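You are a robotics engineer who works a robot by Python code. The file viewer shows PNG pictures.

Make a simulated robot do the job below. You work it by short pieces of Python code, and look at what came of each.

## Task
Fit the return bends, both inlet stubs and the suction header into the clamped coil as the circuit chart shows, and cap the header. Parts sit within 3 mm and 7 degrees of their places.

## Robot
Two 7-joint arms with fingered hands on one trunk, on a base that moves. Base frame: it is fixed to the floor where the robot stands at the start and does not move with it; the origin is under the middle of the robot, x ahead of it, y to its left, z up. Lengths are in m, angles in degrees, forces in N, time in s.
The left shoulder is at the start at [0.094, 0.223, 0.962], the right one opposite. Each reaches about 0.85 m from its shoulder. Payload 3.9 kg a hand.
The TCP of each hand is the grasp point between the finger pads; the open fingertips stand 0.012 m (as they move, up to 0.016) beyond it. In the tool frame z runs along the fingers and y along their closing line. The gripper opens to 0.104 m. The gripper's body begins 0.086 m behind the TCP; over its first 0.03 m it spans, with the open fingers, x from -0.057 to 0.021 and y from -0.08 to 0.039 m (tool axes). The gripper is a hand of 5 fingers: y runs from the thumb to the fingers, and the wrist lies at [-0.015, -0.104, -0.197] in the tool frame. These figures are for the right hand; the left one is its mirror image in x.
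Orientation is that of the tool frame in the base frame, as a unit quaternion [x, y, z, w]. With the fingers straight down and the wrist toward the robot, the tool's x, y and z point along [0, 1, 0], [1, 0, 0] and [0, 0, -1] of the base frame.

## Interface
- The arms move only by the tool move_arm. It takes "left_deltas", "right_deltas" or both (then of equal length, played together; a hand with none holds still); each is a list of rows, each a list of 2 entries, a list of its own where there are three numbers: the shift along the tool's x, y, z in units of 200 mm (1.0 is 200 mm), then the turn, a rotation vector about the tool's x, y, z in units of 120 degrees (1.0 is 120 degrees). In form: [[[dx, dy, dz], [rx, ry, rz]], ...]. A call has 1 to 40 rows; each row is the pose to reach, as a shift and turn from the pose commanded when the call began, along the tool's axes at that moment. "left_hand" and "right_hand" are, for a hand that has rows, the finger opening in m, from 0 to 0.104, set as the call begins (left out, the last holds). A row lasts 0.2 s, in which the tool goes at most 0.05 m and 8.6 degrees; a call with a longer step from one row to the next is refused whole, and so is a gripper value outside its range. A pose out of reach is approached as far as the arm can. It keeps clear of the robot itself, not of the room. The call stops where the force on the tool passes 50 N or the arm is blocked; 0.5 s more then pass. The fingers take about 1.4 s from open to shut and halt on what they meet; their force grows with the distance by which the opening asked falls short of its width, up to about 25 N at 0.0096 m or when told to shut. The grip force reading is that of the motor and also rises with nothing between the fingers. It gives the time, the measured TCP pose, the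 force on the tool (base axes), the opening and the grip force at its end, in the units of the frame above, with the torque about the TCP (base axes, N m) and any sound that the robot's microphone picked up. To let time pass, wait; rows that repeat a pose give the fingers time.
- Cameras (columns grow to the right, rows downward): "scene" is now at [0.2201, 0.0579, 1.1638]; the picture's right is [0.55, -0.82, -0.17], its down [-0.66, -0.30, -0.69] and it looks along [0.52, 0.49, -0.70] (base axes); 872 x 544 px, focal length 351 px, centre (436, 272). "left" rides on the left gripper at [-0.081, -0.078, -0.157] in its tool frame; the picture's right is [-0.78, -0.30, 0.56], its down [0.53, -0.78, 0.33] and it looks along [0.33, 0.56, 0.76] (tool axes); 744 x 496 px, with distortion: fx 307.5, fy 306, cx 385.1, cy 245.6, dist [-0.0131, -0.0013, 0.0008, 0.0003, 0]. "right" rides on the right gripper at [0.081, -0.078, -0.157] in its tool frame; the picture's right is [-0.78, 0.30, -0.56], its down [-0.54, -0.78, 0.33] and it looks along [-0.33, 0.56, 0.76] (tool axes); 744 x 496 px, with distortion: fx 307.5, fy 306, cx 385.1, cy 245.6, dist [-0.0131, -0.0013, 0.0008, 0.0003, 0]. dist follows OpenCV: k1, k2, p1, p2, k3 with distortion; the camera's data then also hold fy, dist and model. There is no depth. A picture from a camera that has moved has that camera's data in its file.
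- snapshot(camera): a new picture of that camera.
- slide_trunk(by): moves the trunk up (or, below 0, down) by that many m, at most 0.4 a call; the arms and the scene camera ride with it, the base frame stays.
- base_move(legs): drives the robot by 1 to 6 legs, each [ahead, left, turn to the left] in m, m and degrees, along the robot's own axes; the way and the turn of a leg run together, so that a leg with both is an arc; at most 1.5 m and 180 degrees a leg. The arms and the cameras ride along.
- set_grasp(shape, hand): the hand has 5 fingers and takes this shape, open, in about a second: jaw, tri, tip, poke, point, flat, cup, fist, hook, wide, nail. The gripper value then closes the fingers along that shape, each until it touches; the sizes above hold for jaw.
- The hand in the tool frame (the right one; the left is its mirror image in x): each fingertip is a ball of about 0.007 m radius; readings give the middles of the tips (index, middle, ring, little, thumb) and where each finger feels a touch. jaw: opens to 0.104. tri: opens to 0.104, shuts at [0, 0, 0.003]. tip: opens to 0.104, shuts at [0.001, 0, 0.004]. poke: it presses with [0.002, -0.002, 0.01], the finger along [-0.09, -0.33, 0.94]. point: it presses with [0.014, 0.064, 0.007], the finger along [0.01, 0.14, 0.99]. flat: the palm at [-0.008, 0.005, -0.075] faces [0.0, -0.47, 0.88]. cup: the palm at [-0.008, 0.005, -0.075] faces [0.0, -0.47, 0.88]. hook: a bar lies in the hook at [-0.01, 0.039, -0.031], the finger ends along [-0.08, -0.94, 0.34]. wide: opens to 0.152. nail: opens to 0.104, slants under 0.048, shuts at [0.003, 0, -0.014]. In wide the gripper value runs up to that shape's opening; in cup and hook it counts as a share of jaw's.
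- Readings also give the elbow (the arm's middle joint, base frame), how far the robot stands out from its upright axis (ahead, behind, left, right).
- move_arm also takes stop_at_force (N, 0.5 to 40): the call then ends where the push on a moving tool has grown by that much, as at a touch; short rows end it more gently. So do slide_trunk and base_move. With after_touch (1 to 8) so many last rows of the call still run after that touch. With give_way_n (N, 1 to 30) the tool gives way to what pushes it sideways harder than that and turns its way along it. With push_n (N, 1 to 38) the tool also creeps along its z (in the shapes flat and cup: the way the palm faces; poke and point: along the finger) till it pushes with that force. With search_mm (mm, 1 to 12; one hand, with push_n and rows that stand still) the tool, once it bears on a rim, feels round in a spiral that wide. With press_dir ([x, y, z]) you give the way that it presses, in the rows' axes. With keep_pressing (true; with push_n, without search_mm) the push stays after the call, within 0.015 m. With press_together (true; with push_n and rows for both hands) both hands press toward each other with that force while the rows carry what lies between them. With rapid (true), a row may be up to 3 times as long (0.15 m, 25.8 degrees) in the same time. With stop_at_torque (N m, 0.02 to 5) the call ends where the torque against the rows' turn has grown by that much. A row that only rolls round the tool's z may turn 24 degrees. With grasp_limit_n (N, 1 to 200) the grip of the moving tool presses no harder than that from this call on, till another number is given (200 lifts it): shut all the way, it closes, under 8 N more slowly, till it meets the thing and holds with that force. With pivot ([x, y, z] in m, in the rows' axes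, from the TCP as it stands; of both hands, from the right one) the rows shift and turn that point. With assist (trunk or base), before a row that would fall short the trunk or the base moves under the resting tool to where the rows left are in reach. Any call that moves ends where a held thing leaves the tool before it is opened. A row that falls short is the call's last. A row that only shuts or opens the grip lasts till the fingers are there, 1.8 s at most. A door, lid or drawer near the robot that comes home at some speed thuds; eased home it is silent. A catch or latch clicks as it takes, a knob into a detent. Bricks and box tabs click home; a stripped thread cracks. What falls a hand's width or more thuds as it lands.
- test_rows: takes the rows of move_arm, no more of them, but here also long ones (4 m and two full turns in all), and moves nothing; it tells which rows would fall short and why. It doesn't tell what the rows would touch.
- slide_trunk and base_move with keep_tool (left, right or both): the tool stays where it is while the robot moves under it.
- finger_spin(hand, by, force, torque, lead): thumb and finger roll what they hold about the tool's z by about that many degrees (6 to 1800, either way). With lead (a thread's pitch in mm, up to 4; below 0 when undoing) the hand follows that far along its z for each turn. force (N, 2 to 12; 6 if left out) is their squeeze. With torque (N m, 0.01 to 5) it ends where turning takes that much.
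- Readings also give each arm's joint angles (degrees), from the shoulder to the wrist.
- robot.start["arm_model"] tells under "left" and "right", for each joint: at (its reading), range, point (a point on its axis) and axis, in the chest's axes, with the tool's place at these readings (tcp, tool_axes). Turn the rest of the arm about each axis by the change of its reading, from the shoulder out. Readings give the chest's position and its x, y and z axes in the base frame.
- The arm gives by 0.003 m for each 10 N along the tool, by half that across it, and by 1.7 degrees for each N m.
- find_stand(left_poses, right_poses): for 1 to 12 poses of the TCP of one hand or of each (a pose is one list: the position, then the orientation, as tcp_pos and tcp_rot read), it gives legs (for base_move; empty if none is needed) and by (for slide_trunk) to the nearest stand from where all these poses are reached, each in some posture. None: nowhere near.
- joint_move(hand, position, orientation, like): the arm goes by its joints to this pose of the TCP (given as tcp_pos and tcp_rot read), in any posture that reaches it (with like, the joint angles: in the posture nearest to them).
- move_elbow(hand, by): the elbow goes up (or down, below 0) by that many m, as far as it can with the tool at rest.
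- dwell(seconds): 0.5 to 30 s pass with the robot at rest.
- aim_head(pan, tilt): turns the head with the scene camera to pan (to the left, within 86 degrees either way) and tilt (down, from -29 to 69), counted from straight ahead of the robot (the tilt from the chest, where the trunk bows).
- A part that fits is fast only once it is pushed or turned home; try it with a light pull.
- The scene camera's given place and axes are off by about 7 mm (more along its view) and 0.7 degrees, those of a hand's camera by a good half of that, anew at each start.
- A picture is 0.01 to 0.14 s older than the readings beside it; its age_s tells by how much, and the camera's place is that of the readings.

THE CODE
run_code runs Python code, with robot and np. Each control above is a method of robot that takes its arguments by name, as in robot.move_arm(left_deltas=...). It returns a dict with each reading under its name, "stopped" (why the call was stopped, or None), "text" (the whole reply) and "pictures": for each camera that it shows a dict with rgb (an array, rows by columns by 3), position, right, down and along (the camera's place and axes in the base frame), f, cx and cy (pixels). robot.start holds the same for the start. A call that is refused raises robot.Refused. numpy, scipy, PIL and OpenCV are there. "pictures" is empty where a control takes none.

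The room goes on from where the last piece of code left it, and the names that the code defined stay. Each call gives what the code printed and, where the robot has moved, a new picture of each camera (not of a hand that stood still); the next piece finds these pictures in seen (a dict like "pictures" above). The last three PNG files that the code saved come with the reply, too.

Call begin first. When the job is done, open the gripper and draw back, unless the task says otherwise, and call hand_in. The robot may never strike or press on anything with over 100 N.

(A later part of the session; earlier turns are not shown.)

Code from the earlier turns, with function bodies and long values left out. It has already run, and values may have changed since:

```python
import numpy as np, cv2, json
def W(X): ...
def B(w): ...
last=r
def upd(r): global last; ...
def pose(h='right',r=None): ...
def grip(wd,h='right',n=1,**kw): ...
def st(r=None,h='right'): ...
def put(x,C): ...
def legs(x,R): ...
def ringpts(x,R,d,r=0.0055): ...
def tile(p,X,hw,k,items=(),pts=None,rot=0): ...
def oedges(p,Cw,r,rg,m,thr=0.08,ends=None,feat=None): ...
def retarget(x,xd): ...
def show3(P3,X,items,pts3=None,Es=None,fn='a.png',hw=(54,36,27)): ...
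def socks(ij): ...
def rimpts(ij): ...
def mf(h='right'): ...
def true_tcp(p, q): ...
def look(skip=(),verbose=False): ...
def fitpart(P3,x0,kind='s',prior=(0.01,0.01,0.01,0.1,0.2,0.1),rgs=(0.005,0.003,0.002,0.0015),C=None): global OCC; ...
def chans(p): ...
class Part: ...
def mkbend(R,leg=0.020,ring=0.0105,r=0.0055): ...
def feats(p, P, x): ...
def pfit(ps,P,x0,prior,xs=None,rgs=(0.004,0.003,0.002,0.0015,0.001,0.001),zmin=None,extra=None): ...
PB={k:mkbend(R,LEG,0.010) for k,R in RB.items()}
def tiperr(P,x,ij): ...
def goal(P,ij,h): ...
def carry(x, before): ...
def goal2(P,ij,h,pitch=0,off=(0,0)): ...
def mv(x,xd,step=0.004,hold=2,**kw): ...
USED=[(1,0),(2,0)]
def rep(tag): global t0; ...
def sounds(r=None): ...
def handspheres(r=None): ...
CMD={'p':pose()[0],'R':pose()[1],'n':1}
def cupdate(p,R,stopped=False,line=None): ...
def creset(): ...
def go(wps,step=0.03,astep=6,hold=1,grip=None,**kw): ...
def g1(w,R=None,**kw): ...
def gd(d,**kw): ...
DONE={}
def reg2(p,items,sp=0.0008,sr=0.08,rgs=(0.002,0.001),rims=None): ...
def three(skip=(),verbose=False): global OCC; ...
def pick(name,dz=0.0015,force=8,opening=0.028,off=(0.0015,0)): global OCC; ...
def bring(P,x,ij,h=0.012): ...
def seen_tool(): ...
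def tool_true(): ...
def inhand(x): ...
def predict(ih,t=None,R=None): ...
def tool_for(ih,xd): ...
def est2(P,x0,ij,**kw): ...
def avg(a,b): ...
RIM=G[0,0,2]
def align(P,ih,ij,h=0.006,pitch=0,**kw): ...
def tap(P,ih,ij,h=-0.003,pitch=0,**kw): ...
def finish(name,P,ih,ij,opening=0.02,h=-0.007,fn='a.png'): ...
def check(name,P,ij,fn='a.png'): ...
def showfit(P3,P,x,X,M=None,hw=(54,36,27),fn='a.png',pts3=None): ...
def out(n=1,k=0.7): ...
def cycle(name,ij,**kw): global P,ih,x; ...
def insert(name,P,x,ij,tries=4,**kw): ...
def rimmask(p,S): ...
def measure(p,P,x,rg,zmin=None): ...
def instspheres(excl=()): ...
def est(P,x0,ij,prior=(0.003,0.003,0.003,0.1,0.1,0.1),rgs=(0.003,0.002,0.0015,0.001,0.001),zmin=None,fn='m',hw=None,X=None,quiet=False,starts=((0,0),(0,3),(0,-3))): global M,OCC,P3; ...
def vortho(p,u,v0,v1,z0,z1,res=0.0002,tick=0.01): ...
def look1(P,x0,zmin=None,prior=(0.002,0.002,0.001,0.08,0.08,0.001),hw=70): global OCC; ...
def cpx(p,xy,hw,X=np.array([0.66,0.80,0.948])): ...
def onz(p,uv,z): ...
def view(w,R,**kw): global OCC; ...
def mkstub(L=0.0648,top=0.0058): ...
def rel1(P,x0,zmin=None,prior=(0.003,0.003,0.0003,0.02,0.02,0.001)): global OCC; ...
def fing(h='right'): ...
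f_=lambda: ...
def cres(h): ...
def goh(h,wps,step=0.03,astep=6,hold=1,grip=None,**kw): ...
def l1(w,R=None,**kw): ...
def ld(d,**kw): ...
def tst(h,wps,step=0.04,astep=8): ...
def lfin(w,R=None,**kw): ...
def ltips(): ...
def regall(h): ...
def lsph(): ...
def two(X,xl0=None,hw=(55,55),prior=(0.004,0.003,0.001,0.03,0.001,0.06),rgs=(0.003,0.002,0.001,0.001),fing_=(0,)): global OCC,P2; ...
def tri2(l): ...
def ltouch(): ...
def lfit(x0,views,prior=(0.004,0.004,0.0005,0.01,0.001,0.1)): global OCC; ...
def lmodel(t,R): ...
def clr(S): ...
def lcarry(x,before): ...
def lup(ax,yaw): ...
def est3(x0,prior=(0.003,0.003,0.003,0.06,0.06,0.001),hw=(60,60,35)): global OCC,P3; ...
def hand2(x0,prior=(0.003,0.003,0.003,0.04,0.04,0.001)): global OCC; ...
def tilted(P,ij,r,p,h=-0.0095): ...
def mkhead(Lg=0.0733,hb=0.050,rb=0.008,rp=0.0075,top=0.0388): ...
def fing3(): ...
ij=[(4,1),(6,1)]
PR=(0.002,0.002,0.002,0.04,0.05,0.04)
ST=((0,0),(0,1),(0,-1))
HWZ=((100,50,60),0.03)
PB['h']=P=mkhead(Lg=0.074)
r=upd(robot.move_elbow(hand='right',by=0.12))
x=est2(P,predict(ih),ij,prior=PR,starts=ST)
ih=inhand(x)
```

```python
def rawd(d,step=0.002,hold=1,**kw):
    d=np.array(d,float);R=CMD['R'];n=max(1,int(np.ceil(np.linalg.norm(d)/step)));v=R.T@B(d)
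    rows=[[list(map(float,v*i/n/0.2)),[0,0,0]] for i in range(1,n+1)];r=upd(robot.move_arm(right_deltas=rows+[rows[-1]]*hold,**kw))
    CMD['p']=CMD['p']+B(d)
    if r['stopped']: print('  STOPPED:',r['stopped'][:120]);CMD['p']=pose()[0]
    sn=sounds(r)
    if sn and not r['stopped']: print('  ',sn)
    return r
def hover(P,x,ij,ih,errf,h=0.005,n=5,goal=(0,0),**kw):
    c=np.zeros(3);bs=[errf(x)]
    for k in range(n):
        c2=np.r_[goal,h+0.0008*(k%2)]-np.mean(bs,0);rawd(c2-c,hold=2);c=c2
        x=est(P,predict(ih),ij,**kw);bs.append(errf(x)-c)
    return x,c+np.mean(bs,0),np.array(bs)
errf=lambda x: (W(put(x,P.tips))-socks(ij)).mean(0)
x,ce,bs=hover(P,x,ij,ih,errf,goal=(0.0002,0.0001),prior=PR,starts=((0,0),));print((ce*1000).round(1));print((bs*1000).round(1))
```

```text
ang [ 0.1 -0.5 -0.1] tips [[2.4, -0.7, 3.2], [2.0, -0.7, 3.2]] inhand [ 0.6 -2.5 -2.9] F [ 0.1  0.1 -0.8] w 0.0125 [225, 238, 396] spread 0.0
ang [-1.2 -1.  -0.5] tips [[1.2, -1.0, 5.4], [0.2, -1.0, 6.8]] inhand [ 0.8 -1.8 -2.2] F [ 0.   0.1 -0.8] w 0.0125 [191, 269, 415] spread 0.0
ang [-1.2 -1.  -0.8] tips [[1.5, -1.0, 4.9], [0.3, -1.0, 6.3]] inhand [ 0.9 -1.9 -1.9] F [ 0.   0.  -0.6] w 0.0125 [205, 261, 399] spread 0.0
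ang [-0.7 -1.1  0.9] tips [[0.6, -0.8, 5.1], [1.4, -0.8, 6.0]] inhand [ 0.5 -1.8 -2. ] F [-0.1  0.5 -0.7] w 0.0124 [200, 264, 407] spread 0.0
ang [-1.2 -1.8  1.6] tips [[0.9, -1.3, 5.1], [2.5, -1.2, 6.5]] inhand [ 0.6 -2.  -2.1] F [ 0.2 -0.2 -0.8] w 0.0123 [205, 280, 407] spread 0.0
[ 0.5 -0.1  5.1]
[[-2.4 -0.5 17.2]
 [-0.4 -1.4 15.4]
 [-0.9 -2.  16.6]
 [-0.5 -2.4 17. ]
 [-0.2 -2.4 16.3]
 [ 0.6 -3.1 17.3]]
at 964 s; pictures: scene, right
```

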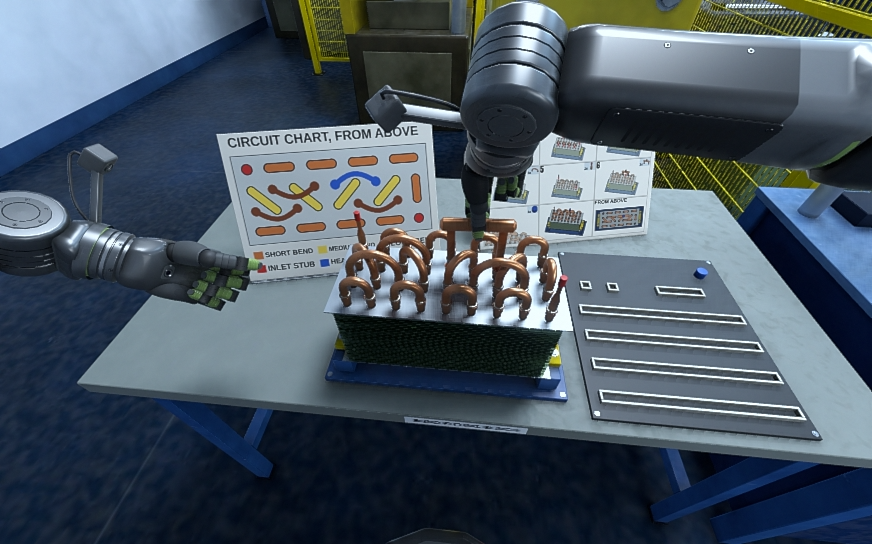

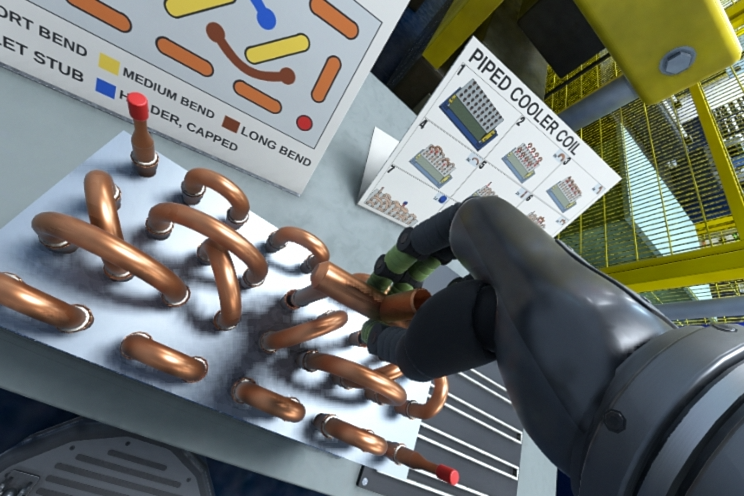

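```python
import inspect
x=est2(P,x,ij,prior=PR,starts=ST);ih=inhand(x);print(ih[0]);out(1);st();fing3()
```

```text
ang [-1.4 -1.9  1.4] tips [[1.1, -1.5, 5.0], [2.5, -1.5, 6.7]] inhand [ 0.6 -2.1 -2.1] F [ 0.2 -0.2 -0.8] w 0.0123 [200, 271, 417] spread 0.1
[ 0.0003 -0.0024 -0.0022]
t 964.0 W [0.6486 0.6408 1.0391] pitch/roll/yaw [-4.  -1.   0.6] F [ 0.3 -0.  -0.6] T [0.0, 0.01, -0.02] w 0.0123 gf 8.1 q [115  22 -92 103  76 -87  82]
  tips [[7.5, 11.3, 3.8], [-8.6, 11.0, 3.5], [-1.8, -15.1, 3.2]] touch [[0.0074, 0.0052, 0.0018], [-0.009, 0.0066, 0.0024], None, None, [-0.0015, -0.01, 0.001]] w 0.0123 gf 8.1 F [ 0.2 -0.2 -0.8]
at 964 s; pictures: a.png
```

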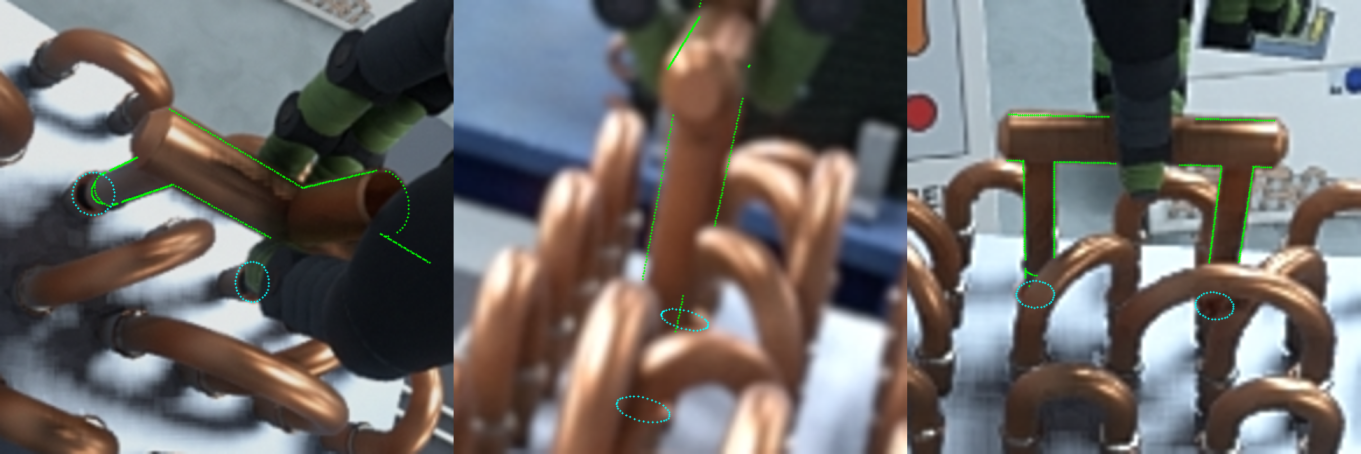

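```python
BIAS=(0,0);creset()
x,ih,d=align(P,ih,ij,h=0.005,prior=PR,starts=ST);print(d)
x,ih,d=align(P,ih,ij,h=0.004,prior=PR,starts=ST);print(d);out(2,0.6);st();fing3()
```

```text
ang [-0.9  0.5 -0.8] tips [[-0.2, -0.1, 3.7], [-1.4, -0.0, 4.8]] inhand [-0.9 -1.9 -1.4] F [-0.1  0.4 -0.3] w 0.0118 [196, 262, 422] spread 0.1
0.0014633578948288913
ang [-0.1  0.2 -0.3] tips [[-0.2, 0.4, 4.3], [-0.9, 0.4, 4.4]] inhand [-0.9 -2.2 -1.6] F [ 0.1  0.2 -0.4] w 0.0118 [188, 257, 434] spread 0.2
0.0003052001797380191
t 965.4 W [0.6492 0.6427 1.0381] pitch/roll/yaw [-5.2  1.2 -0.5] F [-0.4  0.4 -0.1] T [0.02, 0.01, 0.01] w 0.0118 gf 7.9 q [114  22 -91 103  77 -86  82]
  tips [[7.5, 11.3, 3.8], [-8.6, 11.0, 3.5], [0.0, -14.9, 3.1]] touch [[0.0084, 0.0054, 0.002], [-0.0095, 0.0073, 0.0023], None, None, [-0.0006, -0.0106, 0.0019]] w 0.0118 gf 7.9 F [ 0.1  0.2 -0.4]
at 965 s; pictures: scene, a.png
```

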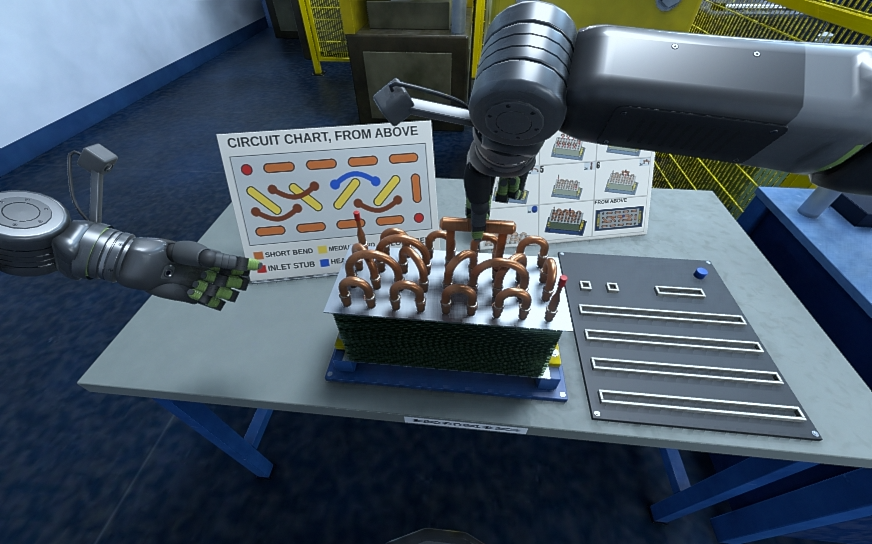

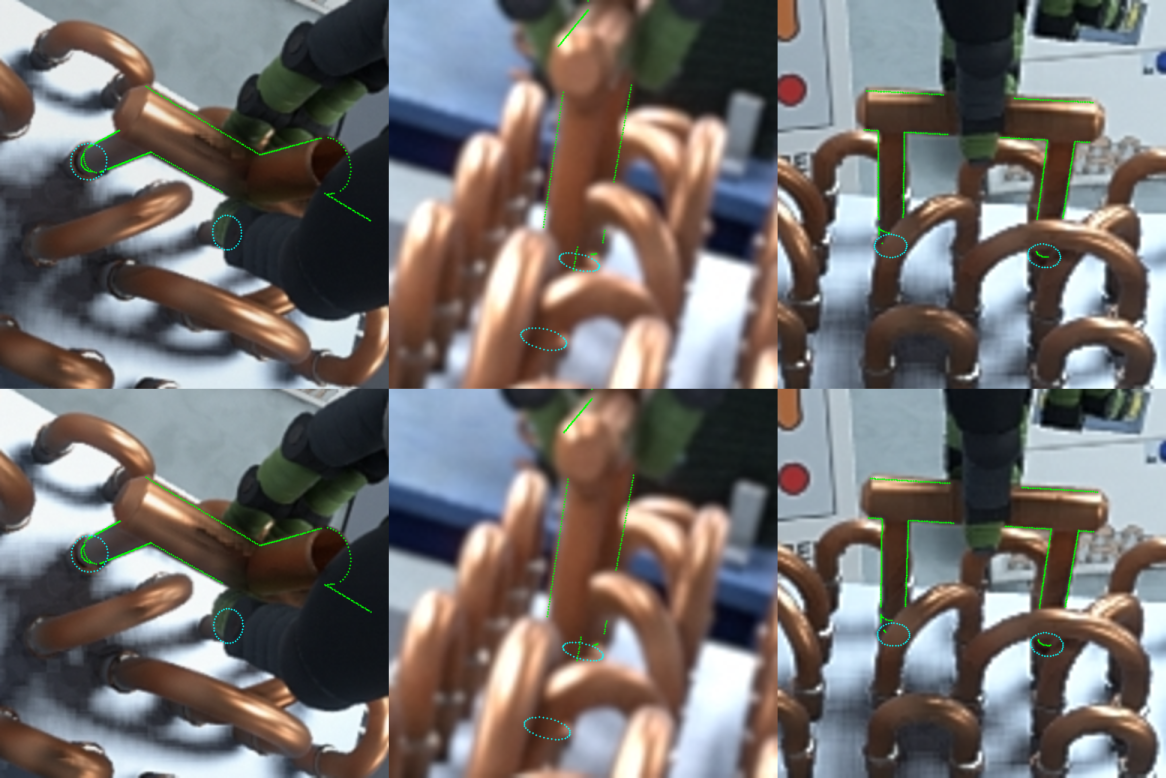

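```python
r=rawd((0.0005,-0.0004,-0.0073),step=0.0015,hold=1,stop_at_force=2.0)
x=est2(P,predict(ih),ij,zmin=RIM+0.001,prior=PR,starts=ST);out(1);st();fing3()
```

```text
ang [-0.5 -0.5 -0.9] tips [[1.9, -0.7, -4.7], [0.5, -0.7, -4.0]] inhand [ 0.5 -2.2 -1.4] F [ 0.5 -0.3  0.1] w 0.011 [214, 235, 343] spread 0.0
t 966.8 W [0.65   0.6406 1.0296] pitch/roll/yaw [-5.2  1.2 -0.5] F [ 0.5 -0.3  0.1] T [0.03, 0.01, -0.01] w 0.011 gf 8.1 q [113  23 -92 103  76 -86  83]
  tips [[7.5, 11.3, 3.8], [-8.6, 11.0, 3.5], [0.0, -14.9, 3.1]] touch [[0.008, 0.0075, 0.002], [-0.0093, 0.0071, 0.0015], None, None, [0.0008, -0.0098, 0.0018]] w 0.011 gf 8.1 F [ 0.5 -0.3  0.1]
at 967 s; pictures: scene, right, a.png
```

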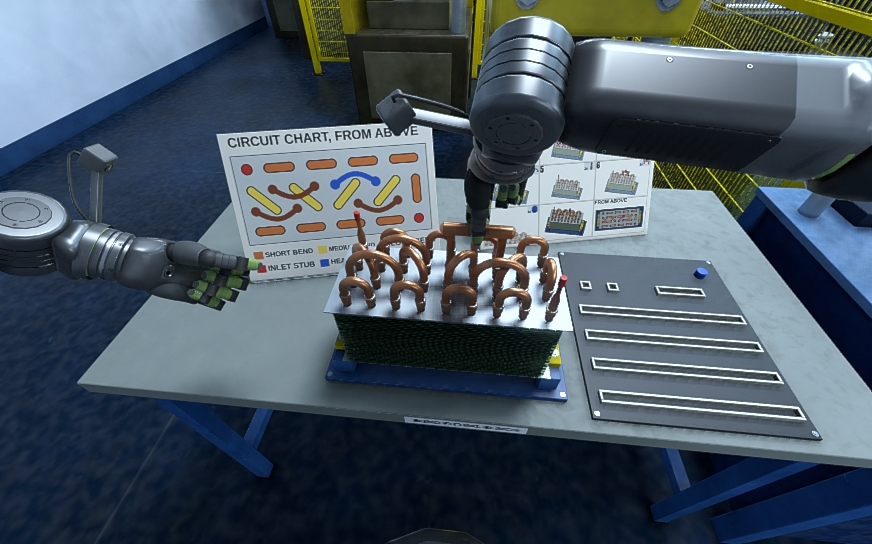

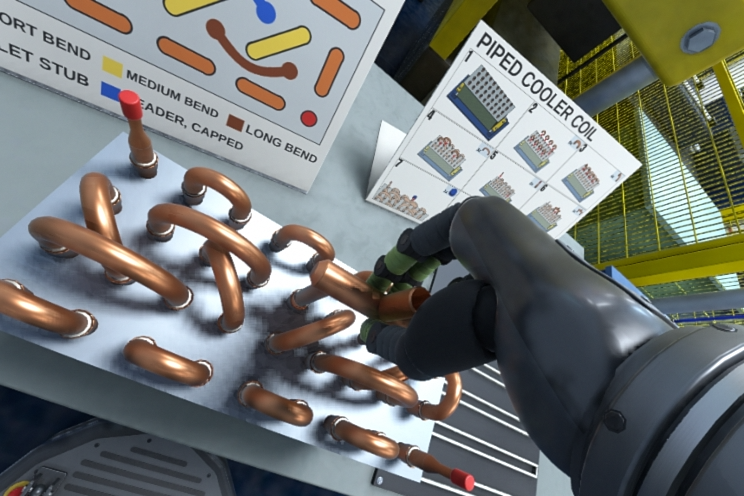

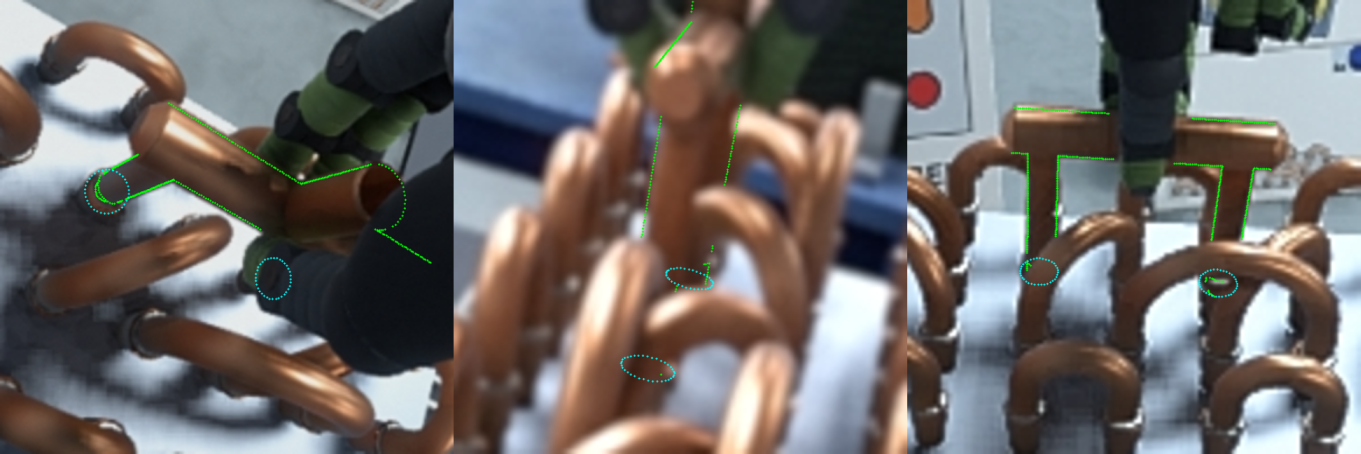

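```python
ih=inhand(x)
r=rawd((-0.0008,0.0005,-0.0052),step=0.001,hold=1,stop_at_force=2.0)
x=est2(P,predict(ih),ij,zmin=RIM+0.001,prior=PR,starts=ST);out(1);st();fing3()
```

```text
ang [-0.8 -1.2 -0.6] tips [[2.2, -1.3, -9.1], [1.2, -1.3, -8.1]] inhand [ 1.2 -2.2 -2.8] F [ 0.7 -0.1  0.8] w 0.011 [210, 212, 342] spread 0.0
t 968.4 W [0.6494 0.6398 1.0239] pitch/roll/yaw [-5.2  1.2 -0.5] F [ 0.7 -0.1  0.8] T [0.03, 0.0, 0.0] w 0.011 gf 7.7 q [112  23 -92 104  76 -85  83]
  tips [[7.5, 11.3, 3.8], [-8.6, 11.0, 3.5], [0.0, -14.9, 3.1]] touch [[0.0081, 0.0072, 0.0019], [-0.009, 0.0068, 0.0014], None, None, [0.0, -0.0092, 0.0021]] w 0.011 gf 7.7 F [ 0.7 -0.1  0.8]
at 968 s; pictures: scene, right, a.png
```

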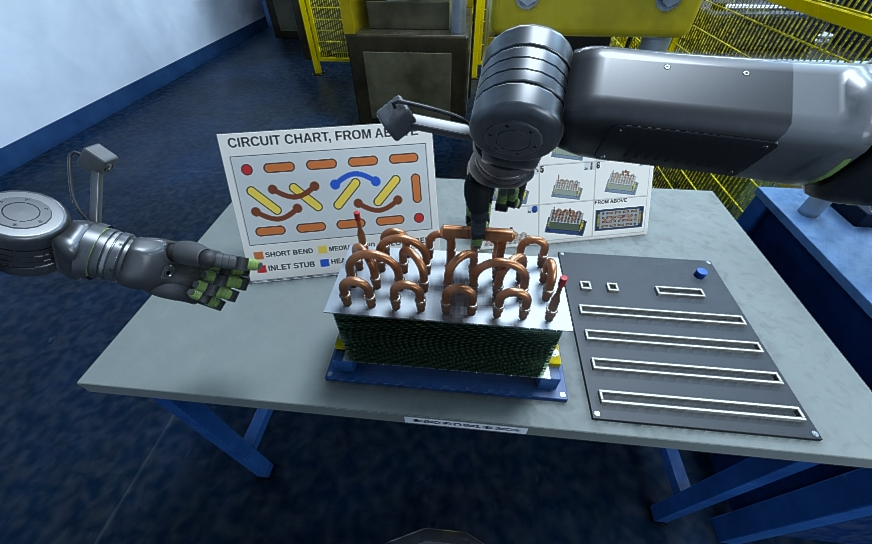

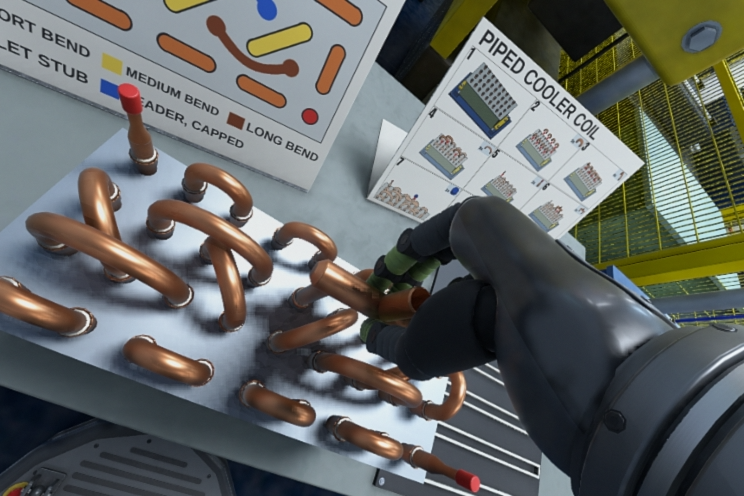

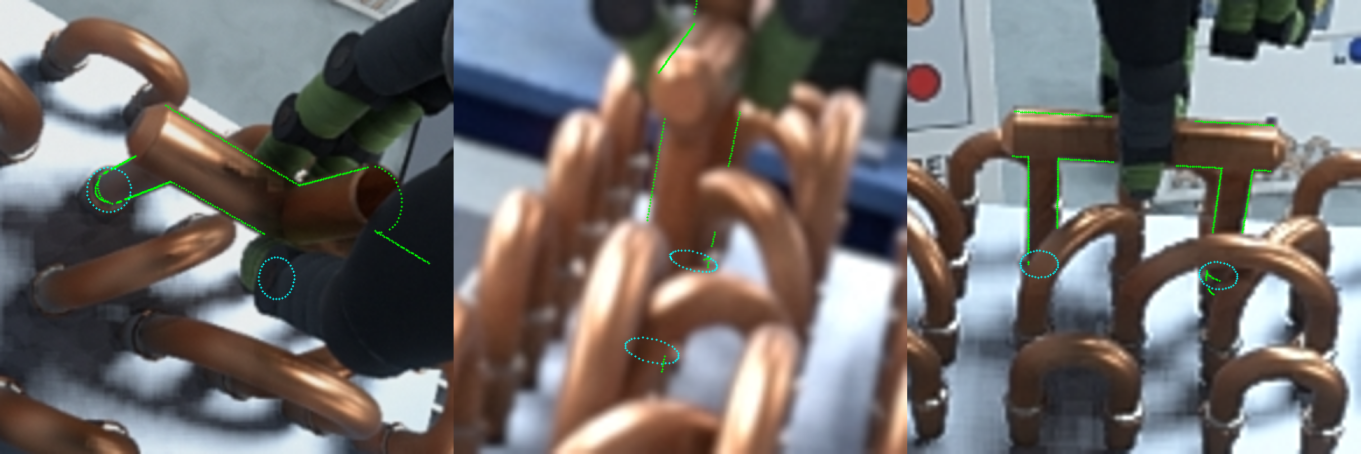

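```python
ih=inhand(x)
grip(0.0145,n=3);fing3()
grip(0.019,n=3);fing3()
x=est2(P,x,ij,zmin=RIM+0.001,prior=PR,starts=ST);
grip(0.026,n=3);fing3()
x=est2(P,x,ij,zmin=RIM+0.001,prior=PR,starts=ST);out(2,0.7);st();fing3()
```

```text
tips [[8.7, 13.2, 3.2], [-9.4, 13.0, 3.2], [0.1, -17.0, 2.3]] touch None w 0.0139 gf 0.0 F [0.2 0.1 0.4]
  tips [[9.0, 16.0, 4.0], [-8.9, 16.5, 3.6], [0.0, -18.3, 3.1]] touch None w 0.0181 gf 0.1 F [-0.1 -0.   0.2]
ang [-0.7 -1.6 -0.2] tips [[2.4, -1.2, -9.3], [1.8, -1.2, -8.4]] inhand [ 1.3 -2.3 -2.8] F [-0.1 -0.   0.2] w 0.0181 [228, 256, 335] spread 0.0
  tips [[9.2, 20.5, 3.9], [-8.8, 20.1, 3.8], [0.1, -21.4, 3.4]] touch None w 0.0239 gf 0.1 F [-0.1 -0.1 -0.1]
ang [-0.8 -1.5 -0.4] tips [[2.2, -1.2, -9.4], [1.4, -1.2, -8.4]] inhand [ 1.4 -2.6 -2.7] F [-0.1 -0.1 -0.1] w 0.0239 [244, 275, 325] spread 0.1
t 971.5 W [0.6495 0.6397 1.0236] pitch/roll/yaw [-5.1  1.3 -0.5] F [ 0.5 -1.2  0.5] T [0.02, 0.03, -0.01] w 0.0239 gf 0.1 q [112  23 -92 104  76 -85  83]
  tips [[9.2, 20.5, 3.9], [-8.8, 20.1, 3.8], [0.1, -21.4, 3.4]] touch None w 0.0239 gf 0.1 F [-0.1 -0.1 -0.1]
at 972 s; pictures: scene, right, a.png
```

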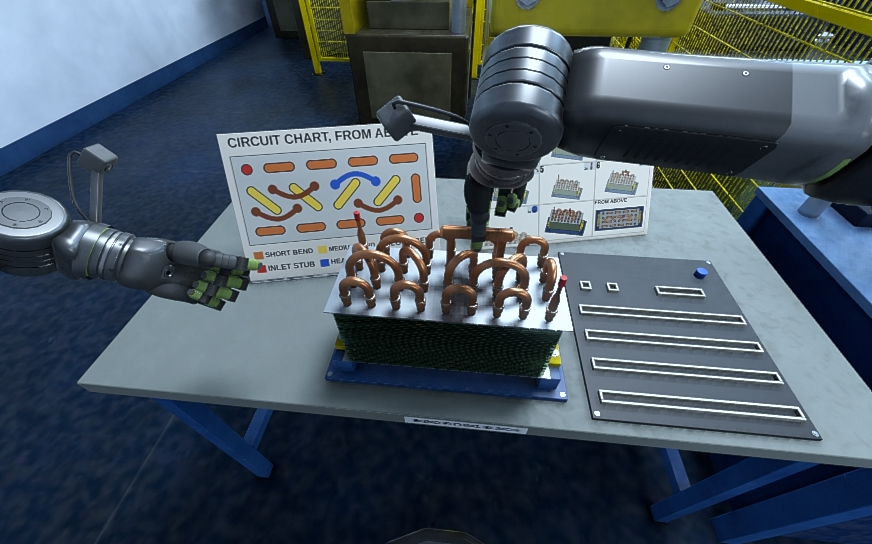

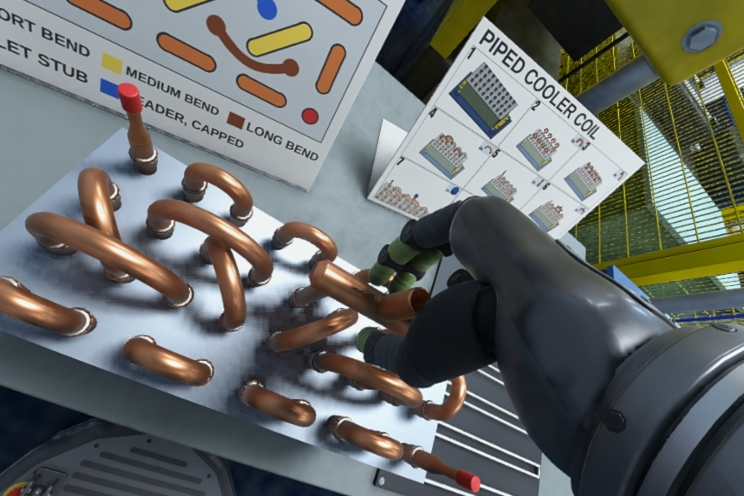

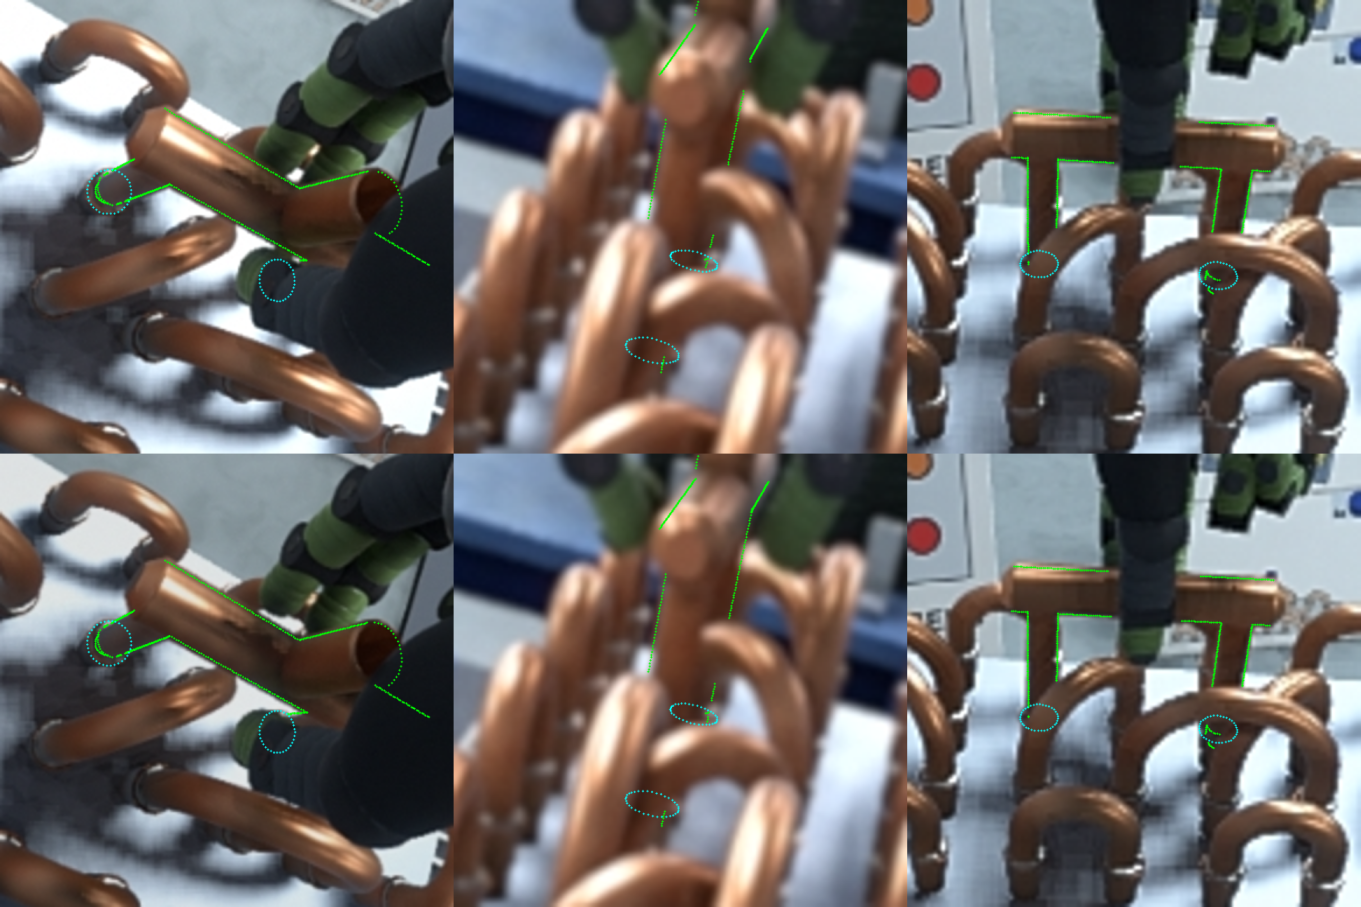

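```python
creset()
rawd((0,0,0.012),step=0.004,hold=1,stop_at_force=3)
grip(0.04,n=3);fing3()
rawd((0,0,0.05),step=0.01,hold=2,stop_at_force=3)
x=est2(P,x,ij,zmin=RIM+0.001,prior=PR,starts=ST,hw=0.06);out(1);st();fing3()
```

```text
tips [[9.2, 26.8, 4.0], [-9.4, 27.5, 3.9], [-1.0, -28.1, 3.3]] touch None w 0.0379 gf 0.1 F [-0.1  0.  -0.2]
ang [-0.8 -0.7 -0. ] tips [[1.2, -0.9, -9.7], [0.8, -0.9, -8.7]] inhand [-0.4  4.4 60. ] F [-0.2 -0.   0.2] w 0.0379 [197, 289, 449] spread 0.2
Traceback (most recent call last):
  File "code57", line 21, in est2
    x=est(P,x0,ij,**kw);t,R=tool_true();CMD['p']=CMD['p']+(t-pose()[0])/max(CMD['n'],4);return x
  File "code71", line 16, in est
    showfit(P3,P,x,put(x,P.tips).mean(0)+(0,0,HWZ[1]) if X is None else X,None,hw or HWZ[0],fn,rimpts(ij))
    ~~~~~~~^^^^^^^^^^^^^^^^^^^^^^^^^^^^^^^^^^^^^^^^^^^^^^^^^^^^^^^^^^^^^^^^^^^^^^^^^^^^^^^^^^^^^^^^^^^^^^^
  File "code60", line 4, in showfit
    o=_showfit(P3,P,x,X,M,hw,None,pts3);IMS.append(o);del IMS[:-6];return o
  File "code39", line 85, in showfit
    for i,(p,h) in enumerate(zip(P3,hw)):
                             ~~~^^^^^^^
TypeError: 'float' object is not iterable
at 976 s; pictures: scene, right
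```

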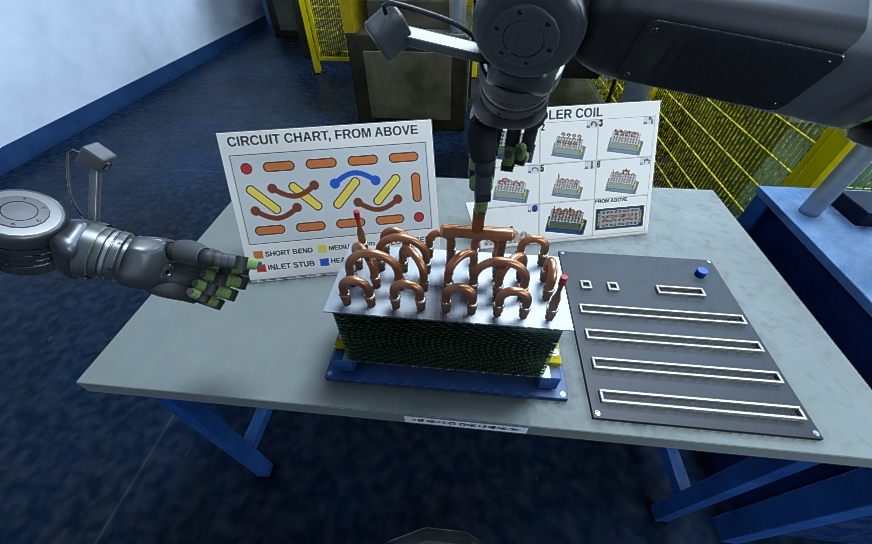

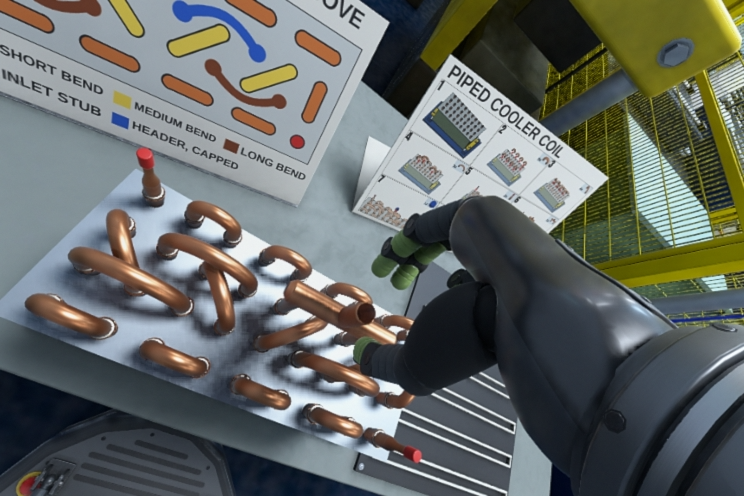

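```python
print(HWZ)
rawd((0,0,0.02),step=0.01,hold=2,stop_at_force=3)
x=est2(P,x,ij,zmin=RIM+0.001,prior=PR,starts=ST,X=B(x[:3]));out(1,1);st();fing3()
```

```text
((100, 50, 60), 0.03)
ang [-0.7 -0.8  0.1] tips [[1.4, -0.9, -10.1], [1.1, -0.9, -9.2]] inhand [ 0.2  5.1 79.9] F [-0.1 -0.1  0.1] w 0.0379 [250, 276, 481] spread 0.1
t 977.8 W [0.6498 0.6392 1.1059] pitch/roll/yaw [-5.2  1.2 -0.5] F [-0.  -0.3  0.3] T [0.01, 0.04, 0.03] w 0.0379 gf 0.1 q [120  22 -87  97  84 -91  77]
  tips [[9.2, 26.8, 4.0], [-9.4, 27.5, 3.9], [-1.0, -28.1, 3.3]] touch None w 0.0379 gf 0.1 F [-0.1 -0.1  0.1]
at 978 s; pictures: scene, right, a.png
```

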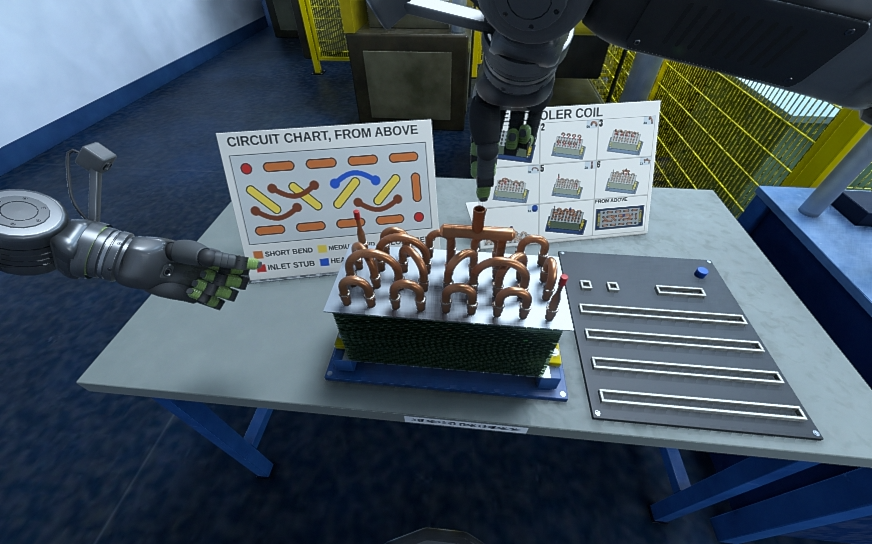

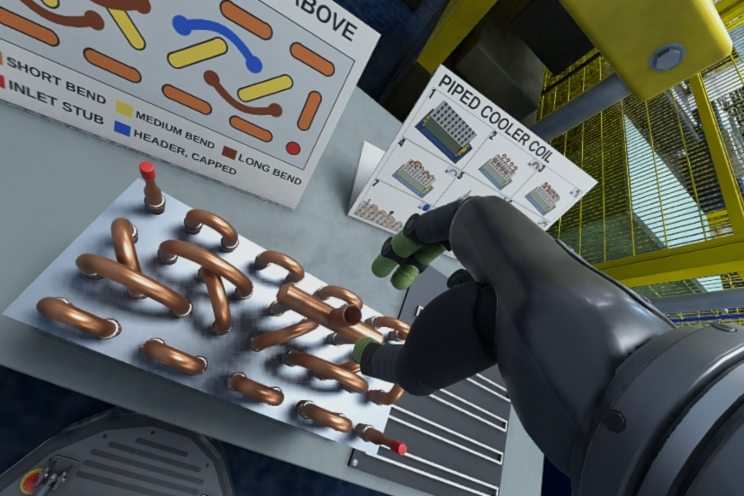

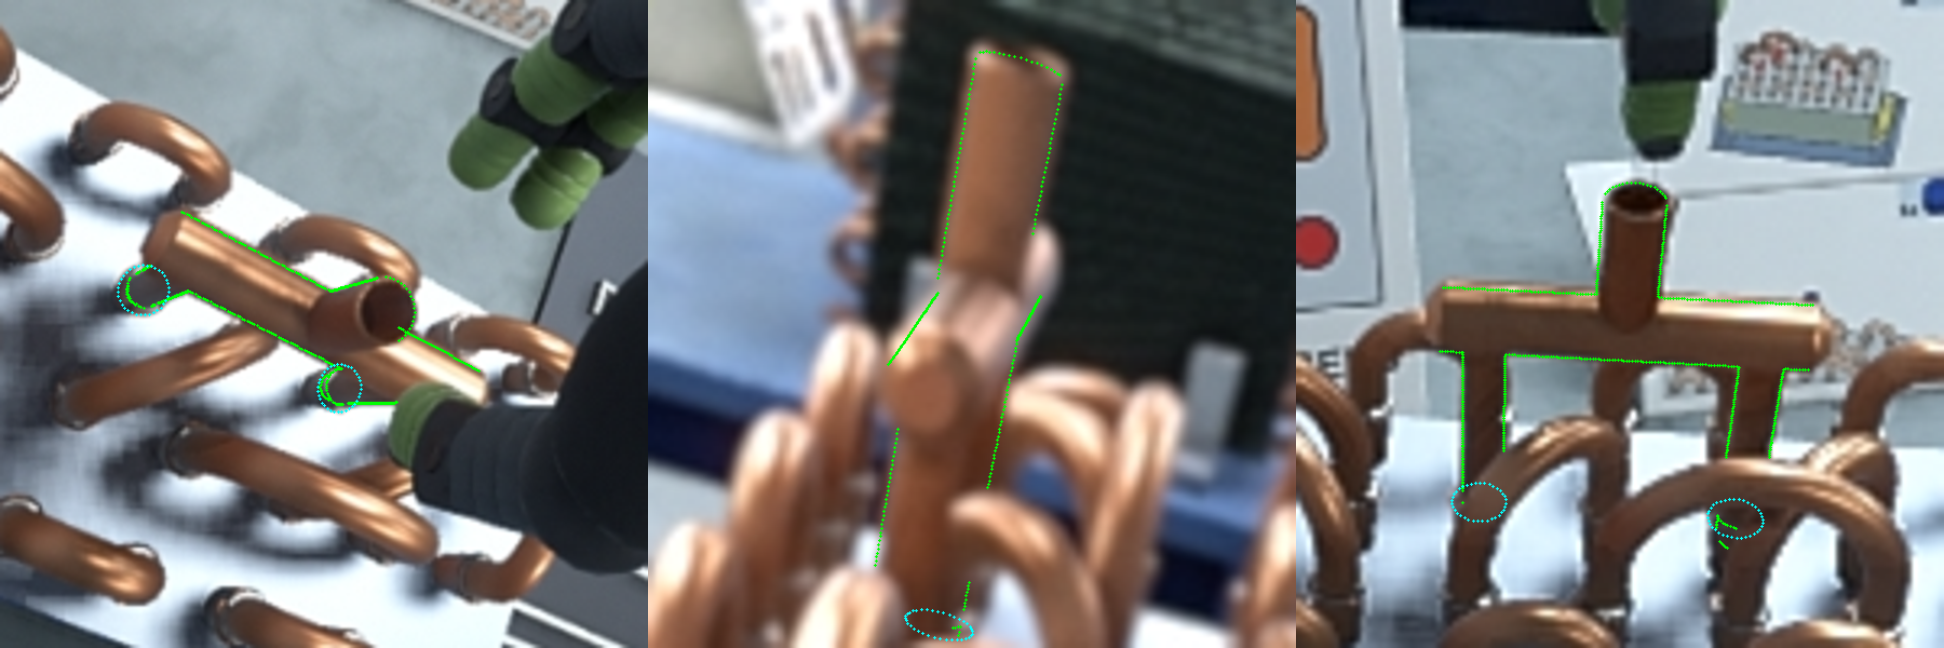

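```python
XH=x.copy();PH=P;IJH=list(ij)
print(list(DONE.keys()),USED)
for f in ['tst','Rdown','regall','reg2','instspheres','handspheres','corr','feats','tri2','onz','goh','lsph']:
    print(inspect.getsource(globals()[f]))
print(XH, W(put(XH,np.array([[0,0,0.0388]]))))
print({k:v for k,v in last.items() if k not in('text','pictures')})
```

```text
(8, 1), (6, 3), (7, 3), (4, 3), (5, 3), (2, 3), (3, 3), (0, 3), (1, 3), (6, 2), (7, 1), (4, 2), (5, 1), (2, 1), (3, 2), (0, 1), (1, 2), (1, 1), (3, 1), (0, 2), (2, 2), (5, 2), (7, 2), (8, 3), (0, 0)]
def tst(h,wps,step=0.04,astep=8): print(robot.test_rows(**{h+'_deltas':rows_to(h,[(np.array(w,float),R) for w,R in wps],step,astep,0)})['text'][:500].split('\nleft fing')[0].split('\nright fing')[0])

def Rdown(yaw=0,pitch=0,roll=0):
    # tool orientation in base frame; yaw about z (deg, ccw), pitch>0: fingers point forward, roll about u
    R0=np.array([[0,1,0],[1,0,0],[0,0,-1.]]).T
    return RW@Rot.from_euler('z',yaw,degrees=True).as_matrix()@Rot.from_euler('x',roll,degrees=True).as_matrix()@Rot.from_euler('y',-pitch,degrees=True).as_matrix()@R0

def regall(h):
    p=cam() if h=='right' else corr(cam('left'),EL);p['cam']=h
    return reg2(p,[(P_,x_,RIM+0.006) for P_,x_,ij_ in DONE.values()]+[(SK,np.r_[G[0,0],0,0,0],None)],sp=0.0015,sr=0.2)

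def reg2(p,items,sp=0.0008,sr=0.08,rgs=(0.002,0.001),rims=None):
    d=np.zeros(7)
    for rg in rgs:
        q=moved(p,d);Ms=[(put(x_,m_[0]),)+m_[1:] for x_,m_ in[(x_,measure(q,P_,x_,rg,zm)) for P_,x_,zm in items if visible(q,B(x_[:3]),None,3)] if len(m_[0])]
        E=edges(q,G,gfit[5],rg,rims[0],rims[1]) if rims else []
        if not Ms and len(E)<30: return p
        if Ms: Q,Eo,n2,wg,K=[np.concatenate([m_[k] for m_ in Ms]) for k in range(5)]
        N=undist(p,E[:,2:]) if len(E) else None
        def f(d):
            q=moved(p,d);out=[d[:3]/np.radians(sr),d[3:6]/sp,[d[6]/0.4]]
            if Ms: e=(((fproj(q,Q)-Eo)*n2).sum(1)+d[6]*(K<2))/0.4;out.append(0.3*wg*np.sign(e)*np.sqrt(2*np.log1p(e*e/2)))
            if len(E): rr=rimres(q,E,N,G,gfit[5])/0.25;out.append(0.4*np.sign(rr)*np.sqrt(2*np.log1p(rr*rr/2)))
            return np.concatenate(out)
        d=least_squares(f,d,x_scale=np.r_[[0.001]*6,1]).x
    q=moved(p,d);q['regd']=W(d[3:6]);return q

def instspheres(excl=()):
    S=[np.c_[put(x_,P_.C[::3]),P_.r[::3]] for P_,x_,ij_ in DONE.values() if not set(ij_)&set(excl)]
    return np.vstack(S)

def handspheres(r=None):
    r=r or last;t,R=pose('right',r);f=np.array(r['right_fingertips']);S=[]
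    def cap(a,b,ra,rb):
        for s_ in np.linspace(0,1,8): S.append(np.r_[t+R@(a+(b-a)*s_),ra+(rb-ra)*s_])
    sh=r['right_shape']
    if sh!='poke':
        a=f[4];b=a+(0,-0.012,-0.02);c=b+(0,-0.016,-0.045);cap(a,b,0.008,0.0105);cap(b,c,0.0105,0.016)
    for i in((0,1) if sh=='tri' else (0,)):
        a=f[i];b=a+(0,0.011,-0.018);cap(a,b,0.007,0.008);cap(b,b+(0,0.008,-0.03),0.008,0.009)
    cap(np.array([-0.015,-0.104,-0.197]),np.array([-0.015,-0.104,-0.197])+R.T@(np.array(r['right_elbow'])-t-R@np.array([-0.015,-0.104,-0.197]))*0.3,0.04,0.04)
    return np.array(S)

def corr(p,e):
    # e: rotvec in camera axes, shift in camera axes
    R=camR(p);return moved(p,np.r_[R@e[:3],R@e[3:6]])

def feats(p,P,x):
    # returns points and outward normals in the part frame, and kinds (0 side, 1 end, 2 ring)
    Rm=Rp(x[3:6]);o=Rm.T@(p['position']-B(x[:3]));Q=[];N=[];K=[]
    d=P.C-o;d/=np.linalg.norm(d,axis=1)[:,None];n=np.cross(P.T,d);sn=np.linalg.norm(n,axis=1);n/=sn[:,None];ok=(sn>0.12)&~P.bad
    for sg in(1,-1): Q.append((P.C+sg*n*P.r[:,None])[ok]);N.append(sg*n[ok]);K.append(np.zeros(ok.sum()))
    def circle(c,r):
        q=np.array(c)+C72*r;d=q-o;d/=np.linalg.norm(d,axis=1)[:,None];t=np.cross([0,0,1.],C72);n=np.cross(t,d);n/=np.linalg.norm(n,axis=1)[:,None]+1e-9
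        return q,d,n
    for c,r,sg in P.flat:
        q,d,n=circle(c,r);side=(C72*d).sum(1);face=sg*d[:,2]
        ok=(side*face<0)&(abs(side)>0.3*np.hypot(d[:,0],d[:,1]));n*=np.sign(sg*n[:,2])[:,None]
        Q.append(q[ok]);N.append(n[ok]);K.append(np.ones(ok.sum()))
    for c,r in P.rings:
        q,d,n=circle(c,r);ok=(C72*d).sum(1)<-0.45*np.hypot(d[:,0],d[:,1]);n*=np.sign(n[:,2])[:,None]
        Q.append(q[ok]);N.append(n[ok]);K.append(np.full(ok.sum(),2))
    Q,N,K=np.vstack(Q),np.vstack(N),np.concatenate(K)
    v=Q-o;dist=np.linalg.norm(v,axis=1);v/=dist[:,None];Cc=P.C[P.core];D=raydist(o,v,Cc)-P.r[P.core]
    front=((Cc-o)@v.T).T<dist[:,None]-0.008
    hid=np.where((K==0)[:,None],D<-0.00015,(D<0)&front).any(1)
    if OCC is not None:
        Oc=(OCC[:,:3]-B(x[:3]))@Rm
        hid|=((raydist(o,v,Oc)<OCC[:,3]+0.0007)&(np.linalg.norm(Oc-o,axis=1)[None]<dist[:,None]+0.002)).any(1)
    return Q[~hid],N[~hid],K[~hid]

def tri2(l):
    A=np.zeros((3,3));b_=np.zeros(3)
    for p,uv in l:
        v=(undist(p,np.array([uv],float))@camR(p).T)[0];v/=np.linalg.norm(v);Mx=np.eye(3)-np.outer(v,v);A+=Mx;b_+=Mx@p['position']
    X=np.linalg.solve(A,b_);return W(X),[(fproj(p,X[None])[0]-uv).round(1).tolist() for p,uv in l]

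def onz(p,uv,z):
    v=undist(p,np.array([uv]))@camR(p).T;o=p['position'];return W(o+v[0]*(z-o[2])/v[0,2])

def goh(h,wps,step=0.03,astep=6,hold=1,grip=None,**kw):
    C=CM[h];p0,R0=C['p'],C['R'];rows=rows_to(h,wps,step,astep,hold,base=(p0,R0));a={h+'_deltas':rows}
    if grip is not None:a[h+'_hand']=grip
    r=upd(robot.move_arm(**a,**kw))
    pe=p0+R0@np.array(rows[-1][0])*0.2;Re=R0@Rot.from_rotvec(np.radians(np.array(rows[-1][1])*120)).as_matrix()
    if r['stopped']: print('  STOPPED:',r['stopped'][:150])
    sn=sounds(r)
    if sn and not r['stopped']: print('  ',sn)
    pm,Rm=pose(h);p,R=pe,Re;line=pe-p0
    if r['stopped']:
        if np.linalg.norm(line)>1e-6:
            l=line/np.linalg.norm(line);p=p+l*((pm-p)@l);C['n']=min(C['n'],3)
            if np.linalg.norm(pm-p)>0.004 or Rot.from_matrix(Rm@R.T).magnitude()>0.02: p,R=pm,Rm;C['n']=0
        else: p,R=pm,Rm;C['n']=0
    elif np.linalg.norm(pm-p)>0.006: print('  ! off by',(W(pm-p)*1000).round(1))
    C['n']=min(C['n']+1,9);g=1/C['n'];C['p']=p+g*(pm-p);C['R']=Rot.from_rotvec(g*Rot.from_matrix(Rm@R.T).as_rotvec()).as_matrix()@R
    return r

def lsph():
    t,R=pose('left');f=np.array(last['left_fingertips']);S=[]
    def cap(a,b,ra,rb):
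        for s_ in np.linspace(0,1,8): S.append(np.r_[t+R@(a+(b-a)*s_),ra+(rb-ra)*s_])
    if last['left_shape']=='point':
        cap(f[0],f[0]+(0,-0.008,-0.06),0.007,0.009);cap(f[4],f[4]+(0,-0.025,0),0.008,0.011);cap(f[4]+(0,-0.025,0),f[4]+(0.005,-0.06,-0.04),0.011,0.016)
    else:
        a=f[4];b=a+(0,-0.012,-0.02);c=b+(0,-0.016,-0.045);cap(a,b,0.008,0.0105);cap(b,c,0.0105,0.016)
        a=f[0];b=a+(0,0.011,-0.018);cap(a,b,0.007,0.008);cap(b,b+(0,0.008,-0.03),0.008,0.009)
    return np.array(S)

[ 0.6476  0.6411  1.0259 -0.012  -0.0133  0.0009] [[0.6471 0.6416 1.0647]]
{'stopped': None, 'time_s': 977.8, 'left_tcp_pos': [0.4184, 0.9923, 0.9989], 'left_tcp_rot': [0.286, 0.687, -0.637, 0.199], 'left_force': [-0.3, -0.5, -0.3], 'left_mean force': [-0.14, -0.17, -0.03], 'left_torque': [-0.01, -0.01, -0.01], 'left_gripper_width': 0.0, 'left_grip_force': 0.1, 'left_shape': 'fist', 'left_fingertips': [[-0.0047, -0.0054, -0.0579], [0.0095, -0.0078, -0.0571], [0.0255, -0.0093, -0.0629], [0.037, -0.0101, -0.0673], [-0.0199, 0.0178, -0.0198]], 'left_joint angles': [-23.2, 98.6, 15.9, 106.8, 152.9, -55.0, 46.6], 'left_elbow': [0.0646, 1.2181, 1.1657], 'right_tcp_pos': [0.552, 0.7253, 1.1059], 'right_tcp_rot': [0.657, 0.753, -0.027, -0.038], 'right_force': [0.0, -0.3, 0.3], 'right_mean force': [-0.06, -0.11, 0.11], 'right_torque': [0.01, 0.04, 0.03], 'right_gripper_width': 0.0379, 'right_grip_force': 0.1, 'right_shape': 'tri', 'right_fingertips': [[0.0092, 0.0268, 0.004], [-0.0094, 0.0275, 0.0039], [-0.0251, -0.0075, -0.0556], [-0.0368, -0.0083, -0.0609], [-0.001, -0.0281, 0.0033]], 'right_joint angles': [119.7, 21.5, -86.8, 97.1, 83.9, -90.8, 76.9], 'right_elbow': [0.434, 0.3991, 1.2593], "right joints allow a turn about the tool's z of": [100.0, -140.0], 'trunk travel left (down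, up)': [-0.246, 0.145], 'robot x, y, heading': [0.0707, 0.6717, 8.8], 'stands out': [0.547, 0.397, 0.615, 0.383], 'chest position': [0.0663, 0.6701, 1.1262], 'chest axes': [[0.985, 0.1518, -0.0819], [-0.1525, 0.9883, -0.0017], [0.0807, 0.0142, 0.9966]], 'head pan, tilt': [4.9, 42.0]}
at 978 s; pictures: none, as the robot has not moved
```

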